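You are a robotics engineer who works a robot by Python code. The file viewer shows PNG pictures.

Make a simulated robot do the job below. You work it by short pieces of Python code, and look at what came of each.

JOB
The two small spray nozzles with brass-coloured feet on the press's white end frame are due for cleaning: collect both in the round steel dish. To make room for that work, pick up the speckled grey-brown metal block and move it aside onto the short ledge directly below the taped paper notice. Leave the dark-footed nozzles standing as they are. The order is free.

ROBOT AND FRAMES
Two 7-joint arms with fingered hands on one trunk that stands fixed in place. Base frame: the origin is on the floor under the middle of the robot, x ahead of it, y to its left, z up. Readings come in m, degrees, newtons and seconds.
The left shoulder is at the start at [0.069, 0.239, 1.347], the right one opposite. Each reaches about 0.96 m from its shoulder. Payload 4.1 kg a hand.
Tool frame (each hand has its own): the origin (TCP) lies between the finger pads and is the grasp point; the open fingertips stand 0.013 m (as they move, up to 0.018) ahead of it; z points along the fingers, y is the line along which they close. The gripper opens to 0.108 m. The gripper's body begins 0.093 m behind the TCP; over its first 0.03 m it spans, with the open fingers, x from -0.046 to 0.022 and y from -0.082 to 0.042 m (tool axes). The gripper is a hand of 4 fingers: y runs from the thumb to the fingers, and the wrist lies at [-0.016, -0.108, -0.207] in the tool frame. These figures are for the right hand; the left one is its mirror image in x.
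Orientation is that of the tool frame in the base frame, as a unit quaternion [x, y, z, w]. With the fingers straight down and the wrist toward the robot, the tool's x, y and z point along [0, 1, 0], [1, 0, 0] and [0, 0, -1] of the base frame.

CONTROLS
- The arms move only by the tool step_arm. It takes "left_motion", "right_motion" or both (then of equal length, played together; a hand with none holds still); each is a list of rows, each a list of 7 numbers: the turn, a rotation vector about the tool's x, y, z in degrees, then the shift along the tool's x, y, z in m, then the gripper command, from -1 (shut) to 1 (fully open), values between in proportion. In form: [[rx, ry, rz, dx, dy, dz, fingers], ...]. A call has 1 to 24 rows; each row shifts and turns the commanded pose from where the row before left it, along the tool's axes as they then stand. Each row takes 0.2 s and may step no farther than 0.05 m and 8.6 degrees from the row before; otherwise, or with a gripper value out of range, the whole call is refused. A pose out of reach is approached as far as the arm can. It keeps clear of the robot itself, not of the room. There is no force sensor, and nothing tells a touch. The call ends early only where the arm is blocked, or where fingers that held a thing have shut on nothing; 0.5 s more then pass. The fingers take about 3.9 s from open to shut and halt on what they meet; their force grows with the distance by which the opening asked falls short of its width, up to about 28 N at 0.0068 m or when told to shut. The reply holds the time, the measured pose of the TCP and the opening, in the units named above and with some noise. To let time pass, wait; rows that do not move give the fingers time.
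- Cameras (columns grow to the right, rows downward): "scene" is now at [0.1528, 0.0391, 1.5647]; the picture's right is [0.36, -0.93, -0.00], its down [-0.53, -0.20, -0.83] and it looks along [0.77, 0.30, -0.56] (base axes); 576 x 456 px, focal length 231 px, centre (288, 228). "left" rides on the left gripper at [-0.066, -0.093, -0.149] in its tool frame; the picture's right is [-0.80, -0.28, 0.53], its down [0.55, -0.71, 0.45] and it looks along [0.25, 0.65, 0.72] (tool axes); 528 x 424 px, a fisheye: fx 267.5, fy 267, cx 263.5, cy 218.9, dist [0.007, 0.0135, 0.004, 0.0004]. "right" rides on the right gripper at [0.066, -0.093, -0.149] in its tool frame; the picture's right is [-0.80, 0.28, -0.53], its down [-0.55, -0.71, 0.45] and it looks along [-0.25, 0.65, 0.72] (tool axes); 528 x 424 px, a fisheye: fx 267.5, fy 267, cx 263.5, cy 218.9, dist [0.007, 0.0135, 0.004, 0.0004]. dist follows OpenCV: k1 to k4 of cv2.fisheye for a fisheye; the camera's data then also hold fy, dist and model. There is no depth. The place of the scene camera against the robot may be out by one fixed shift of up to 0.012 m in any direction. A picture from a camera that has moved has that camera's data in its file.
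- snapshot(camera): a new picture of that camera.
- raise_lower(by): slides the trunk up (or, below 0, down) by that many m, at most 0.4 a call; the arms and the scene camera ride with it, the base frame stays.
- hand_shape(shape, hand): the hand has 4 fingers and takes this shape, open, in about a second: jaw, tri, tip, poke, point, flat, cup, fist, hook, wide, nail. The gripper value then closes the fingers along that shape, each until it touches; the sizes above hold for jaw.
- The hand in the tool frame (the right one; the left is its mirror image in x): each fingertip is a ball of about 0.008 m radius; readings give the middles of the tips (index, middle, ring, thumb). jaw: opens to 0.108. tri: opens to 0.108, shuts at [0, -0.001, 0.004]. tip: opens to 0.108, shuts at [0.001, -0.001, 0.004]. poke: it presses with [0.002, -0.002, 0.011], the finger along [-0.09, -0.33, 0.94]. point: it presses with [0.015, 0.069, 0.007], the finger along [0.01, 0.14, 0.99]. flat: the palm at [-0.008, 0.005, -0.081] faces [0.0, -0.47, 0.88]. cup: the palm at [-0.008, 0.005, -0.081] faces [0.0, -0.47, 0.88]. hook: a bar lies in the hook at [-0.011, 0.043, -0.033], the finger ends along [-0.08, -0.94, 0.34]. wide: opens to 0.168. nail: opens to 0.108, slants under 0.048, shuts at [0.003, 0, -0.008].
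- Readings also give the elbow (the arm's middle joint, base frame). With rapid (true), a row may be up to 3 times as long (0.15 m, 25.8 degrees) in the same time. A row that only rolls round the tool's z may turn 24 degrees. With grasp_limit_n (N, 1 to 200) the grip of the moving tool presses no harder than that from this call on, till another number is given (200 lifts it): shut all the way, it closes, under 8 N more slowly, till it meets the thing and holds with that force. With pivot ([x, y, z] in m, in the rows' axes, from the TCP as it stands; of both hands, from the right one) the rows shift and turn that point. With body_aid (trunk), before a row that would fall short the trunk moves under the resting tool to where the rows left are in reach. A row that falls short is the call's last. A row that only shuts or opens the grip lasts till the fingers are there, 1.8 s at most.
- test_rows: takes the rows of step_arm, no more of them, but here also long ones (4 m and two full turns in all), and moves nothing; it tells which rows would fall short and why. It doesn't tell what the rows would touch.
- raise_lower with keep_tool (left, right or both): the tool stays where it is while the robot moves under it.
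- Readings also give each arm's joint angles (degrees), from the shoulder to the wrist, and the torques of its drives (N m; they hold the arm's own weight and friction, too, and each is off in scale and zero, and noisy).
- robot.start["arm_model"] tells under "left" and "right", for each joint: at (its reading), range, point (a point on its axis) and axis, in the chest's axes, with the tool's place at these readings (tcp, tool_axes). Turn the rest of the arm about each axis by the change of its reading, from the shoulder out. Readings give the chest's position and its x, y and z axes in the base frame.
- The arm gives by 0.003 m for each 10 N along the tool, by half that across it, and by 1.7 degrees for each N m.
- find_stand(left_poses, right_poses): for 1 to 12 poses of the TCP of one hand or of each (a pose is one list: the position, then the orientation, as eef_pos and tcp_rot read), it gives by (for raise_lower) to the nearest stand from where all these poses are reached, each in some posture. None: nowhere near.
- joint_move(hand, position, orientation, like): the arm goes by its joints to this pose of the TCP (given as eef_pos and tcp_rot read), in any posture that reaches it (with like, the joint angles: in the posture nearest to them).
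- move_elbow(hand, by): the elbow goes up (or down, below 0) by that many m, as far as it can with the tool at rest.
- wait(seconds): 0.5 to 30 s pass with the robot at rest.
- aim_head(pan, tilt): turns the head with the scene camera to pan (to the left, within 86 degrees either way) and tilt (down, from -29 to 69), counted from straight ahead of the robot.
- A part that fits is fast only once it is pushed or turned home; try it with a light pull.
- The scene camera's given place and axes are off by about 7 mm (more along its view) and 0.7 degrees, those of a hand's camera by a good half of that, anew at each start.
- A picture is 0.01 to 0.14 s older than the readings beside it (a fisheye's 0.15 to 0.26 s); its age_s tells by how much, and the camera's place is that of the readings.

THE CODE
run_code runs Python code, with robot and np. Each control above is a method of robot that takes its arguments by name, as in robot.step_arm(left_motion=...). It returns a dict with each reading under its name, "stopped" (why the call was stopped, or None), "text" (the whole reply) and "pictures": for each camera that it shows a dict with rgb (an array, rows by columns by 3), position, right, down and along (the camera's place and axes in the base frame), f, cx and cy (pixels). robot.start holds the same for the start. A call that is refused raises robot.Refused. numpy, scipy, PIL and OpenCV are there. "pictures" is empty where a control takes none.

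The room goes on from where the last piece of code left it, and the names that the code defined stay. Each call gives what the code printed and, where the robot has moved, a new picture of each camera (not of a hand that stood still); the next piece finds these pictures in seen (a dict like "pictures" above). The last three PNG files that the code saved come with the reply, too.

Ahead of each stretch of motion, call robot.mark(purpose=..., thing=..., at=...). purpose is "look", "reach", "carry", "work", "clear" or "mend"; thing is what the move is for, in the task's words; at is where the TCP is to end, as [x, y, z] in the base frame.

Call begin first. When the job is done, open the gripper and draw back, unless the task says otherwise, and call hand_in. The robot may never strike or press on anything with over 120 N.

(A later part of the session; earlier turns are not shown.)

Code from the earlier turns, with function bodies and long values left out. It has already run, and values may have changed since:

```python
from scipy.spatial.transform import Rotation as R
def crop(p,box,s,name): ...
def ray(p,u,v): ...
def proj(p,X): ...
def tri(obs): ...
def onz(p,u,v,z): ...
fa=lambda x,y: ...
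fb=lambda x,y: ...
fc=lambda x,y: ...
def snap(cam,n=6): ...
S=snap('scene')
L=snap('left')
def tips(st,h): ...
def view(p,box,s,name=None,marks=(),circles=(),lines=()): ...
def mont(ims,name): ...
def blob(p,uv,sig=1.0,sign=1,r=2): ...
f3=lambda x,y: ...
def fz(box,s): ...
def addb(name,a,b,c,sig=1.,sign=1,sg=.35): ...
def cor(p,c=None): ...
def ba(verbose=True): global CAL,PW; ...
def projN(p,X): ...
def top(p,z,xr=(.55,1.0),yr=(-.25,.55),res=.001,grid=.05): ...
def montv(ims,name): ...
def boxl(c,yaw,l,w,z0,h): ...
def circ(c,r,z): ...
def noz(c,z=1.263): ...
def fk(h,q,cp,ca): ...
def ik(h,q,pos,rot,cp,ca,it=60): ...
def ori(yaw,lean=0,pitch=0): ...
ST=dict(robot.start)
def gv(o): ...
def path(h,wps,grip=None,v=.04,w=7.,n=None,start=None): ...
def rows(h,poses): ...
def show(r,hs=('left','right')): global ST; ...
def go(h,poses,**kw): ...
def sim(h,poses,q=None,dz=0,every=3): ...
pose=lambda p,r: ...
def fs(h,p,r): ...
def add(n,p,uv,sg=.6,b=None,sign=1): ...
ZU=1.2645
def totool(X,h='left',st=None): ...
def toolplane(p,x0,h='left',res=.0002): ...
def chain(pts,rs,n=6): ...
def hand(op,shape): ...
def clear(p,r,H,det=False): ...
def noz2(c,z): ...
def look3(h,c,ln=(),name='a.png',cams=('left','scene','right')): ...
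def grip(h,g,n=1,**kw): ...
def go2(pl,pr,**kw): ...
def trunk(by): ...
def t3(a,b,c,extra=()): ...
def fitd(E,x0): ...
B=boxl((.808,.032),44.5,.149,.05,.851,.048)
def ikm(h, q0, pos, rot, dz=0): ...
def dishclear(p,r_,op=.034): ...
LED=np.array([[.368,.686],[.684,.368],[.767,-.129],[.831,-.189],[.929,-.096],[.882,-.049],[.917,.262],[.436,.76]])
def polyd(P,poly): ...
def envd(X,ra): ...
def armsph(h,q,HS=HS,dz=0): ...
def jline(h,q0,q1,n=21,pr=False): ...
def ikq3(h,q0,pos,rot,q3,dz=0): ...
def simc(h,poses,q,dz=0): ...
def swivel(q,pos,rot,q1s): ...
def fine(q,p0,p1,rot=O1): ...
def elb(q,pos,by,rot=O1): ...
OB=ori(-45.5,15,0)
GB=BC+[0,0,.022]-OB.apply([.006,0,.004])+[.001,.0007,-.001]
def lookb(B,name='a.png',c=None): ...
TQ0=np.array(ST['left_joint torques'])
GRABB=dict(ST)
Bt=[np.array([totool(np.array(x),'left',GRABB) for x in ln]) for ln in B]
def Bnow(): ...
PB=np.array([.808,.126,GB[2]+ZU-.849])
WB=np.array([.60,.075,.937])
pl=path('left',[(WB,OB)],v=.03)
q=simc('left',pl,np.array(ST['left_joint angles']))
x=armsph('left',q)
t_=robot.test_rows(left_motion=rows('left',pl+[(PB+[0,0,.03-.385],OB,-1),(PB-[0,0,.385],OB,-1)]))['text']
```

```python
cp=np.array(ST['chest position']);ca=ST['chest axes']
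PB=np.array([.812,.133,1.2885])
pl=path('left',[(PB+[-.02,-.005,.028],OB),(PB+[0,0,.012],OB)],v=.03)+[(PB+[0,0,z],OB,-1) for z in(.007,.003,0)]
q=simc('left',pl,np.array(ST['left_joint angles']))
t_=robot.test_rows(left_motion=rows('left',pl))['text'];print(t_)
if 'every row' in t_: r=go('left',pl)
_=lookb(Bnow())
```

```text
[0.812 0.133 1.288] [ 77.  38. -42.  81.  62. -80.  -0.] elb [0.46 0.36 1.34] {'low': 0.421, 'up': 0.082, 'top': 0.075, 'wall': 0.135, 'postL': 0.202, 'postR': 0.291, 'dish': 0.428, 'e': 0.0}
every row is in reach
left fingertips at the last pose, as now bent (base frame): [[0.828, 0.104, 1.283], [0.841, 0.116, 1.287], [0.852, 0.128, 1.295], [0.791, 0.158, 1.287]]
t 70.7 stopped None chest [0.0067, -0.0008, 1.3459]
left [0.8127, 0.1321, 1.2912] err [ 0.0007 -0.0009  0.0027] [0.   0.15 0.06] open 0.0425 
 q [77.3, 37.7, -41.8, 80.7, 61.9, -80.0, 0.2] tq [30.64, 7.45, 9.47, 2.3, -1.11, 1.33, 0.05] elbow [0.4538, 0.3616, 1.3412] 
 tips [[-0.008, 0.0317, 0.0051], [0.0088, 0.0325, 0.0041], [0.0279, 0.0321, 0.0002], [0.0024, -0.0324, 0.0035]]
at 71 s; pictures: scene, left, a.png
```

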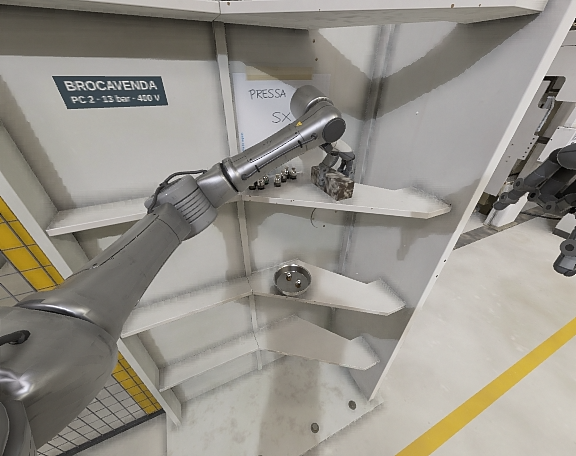

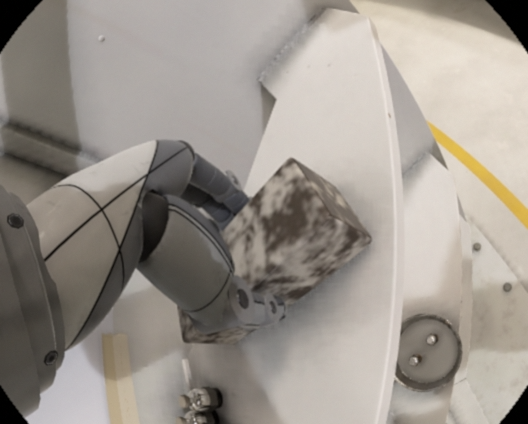

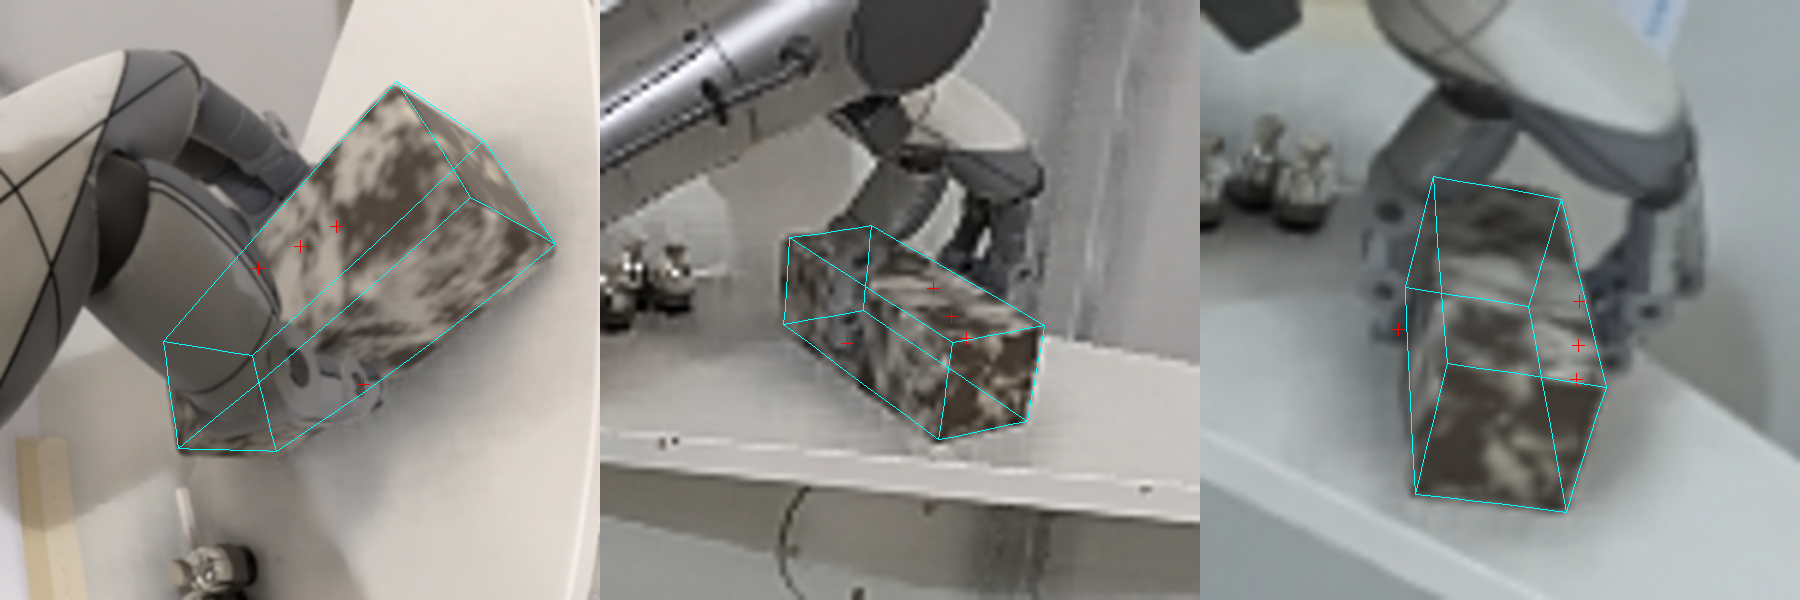

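```python
END=np.array([.57,.20,1.365]);BF=Bnow()
robot.mark(purpose='clear',thing='speckled grey-brown metal block, now on the short ledge',at=[float(x) for x in END])
r=grip('left',gv(.076))
pl=path('left',[(PB+[-.006,-.005,.028],OB),(PB+[-.035,-.012,.06],OB),(PB+[-.11,.0,.07],OB),(END,OB)],1.,v=.04)
t_=robot.test_rows(left_motion=rows('left',pl))['text'];print(t_)
if 'every row' in t_ and ST['left_opening']>.065: r=go('left',pl)
S9=snap('scene');R9=snap('right');L9=snap('left')
mont([view(S,(210,140,420,330),4),view(S9,(210,140,420,330),4)],'a.png')
view(R9,(0,20,320,260),4,'b.png')
montv([top(p,ZU,(.64,.96),(-.05,.46),.0006) for p in (L,L9)],'c.png')
```

```text
t 72.3 stopped None chest [0.0063, -0.0006, 1.3464]
left [0.8117, 0.1306, 1.2886] err [-0.0003 -0.0024  0.0001] [0.22 0.25 0.05] open 0.0758 
 q [77.2, 37.6, -41.9, 80.6, 61.8, -79.9, 0.2] tq [27.21, 7.91, 8.0, 1.6, -0.87, 0.87, 0.05] elbow [0.4536, 0.3582, 1.3398] 
 tips [[-0.0088, 0.0457, 0.0044], [0.0083, 0.0459, 0.0044], [0.0276, 0.0471, 0.0], [0.0049, -0.0463, 0.0029]]
every row is in reach
left fingertips at the last pose, as now bent (base frame): [[0.596, 0.161, 1.359], [0.608, 0.173, 1.364], [0.621, 0.185, 1.373], [0.541, 0.236, 1.364]]
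t 74.6 stopped None chest [0.0051, 0.0003, 1.3479]
left [0.5707, 0.1988, 1.3642] err [ 0.0007 -0.0012 -0.0008] [-0.18  0.33 -0.01] open 0.1038 
 q [67.7, 60.5, -23.6, 129.6, 79.5, -97.9, 24.7] tq [19.09, 6.88, 6.94, -2.83, -0.97, 0.64, 0.12] elbow [0.3665, 0.5034, 1.3579] 
 tips [[-0.0094, 0.0611, 0.004], [0.0096, 0.0607, 0.0038], [0.0277, 0.0616, -0.0006], [0.0081, -0.0617, 0.0022]]
at 75 s; pictures: scene, left, a.png, b.png, c.png
```

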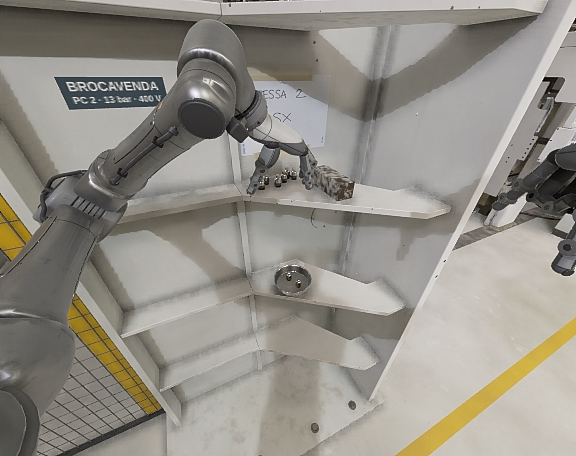

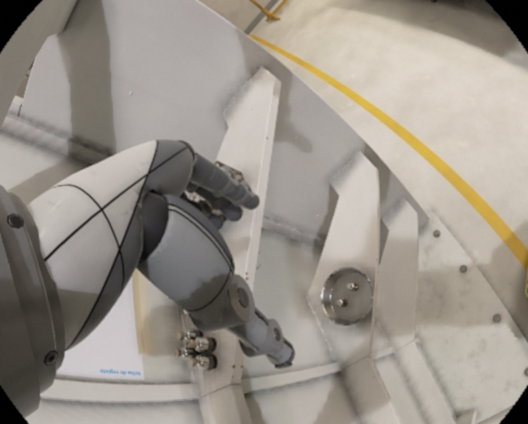

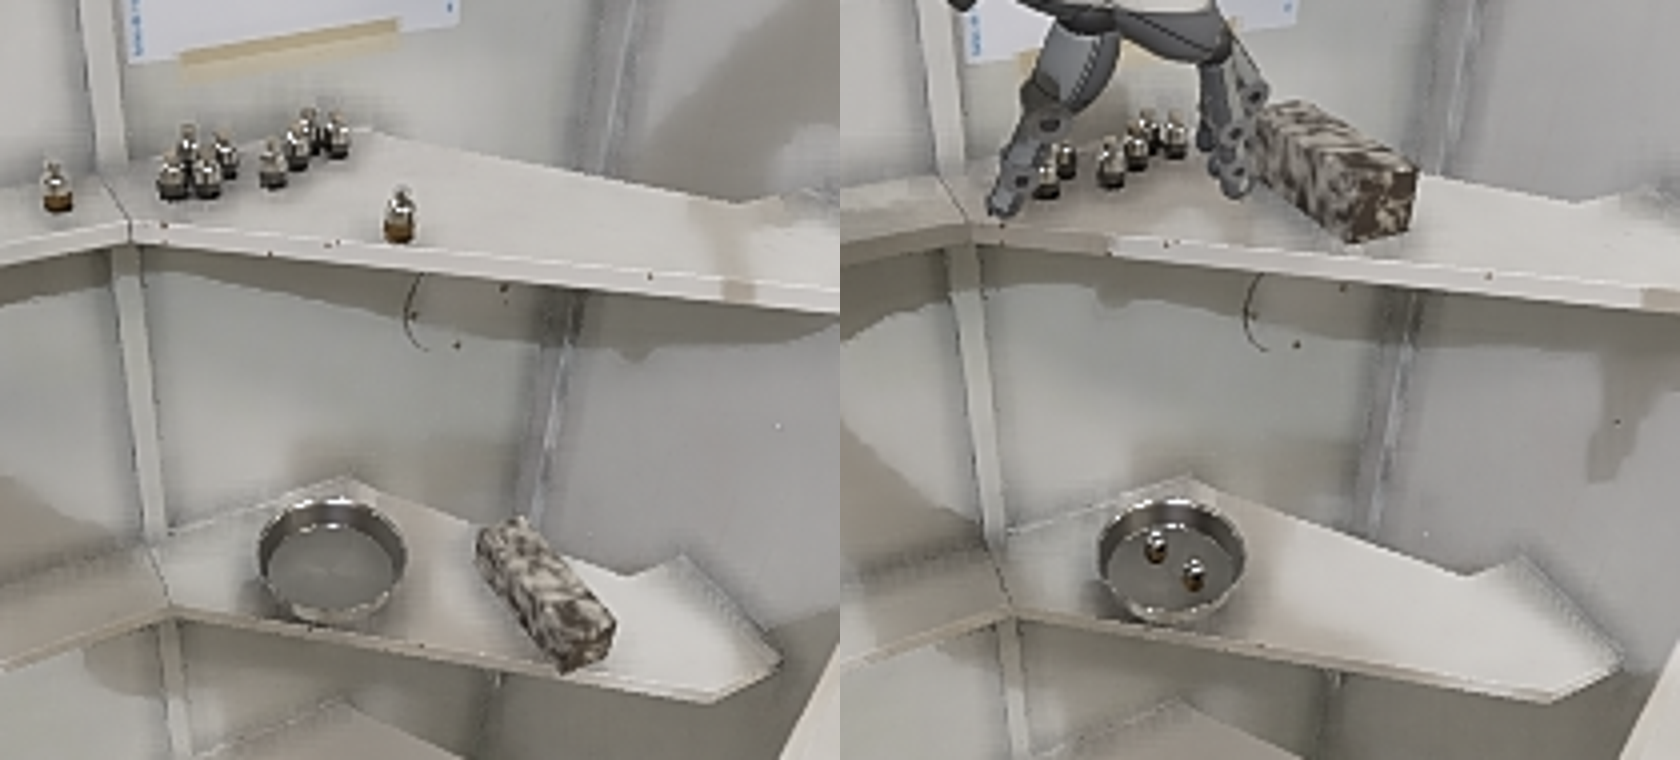

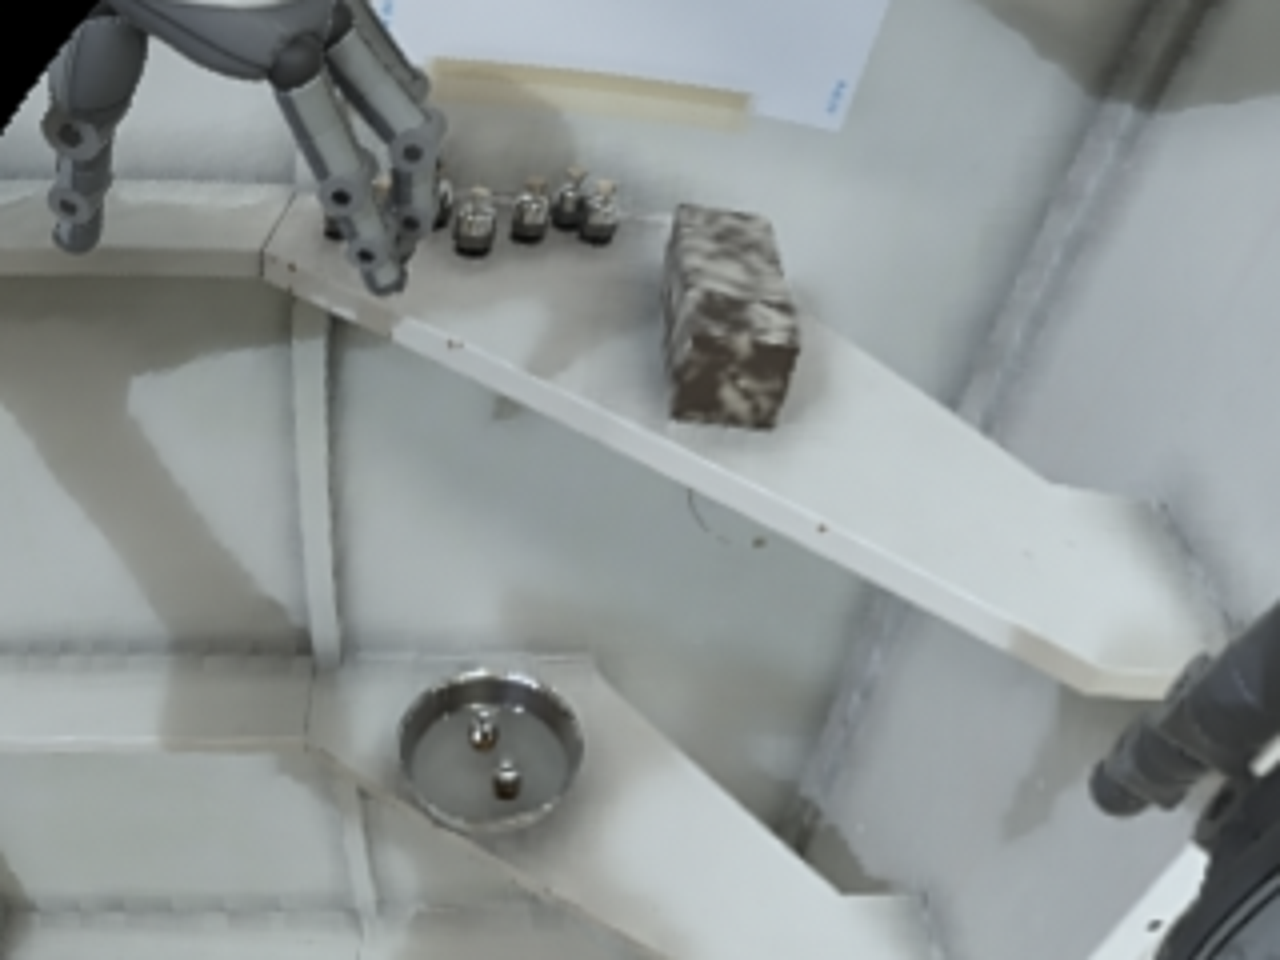

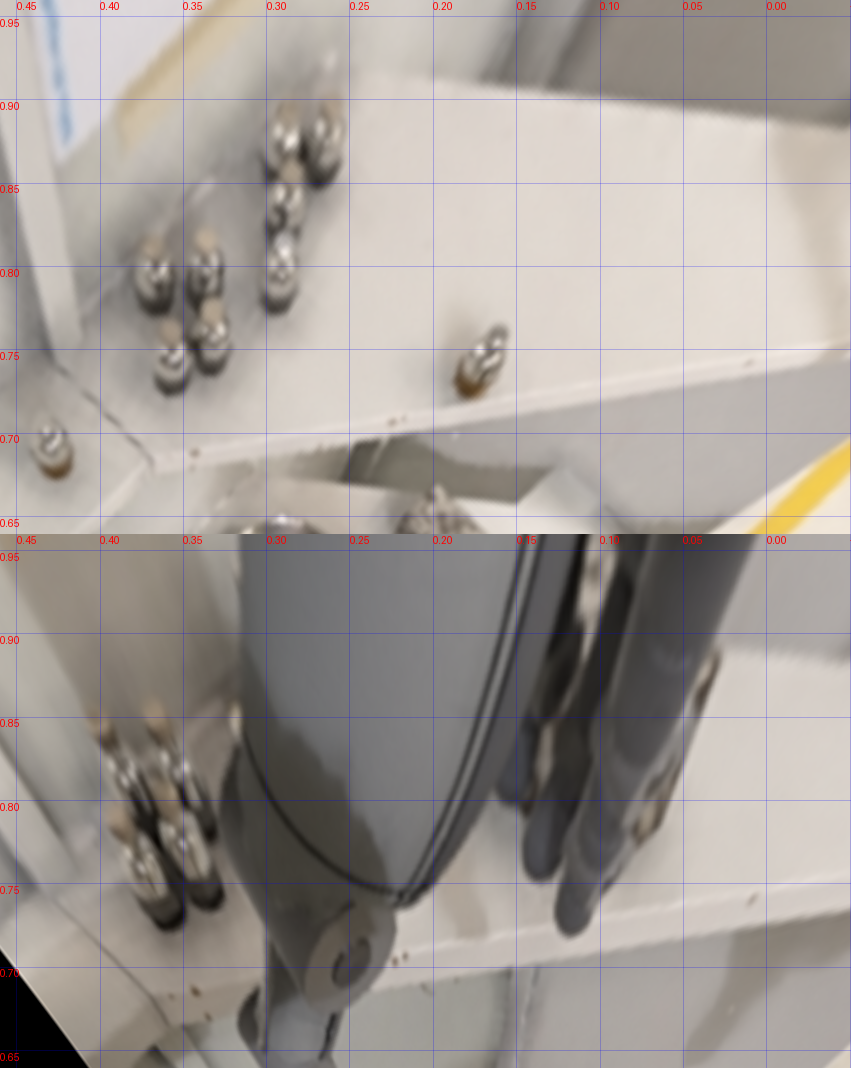

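Request:
hand_in()

```text
Handed in.
```

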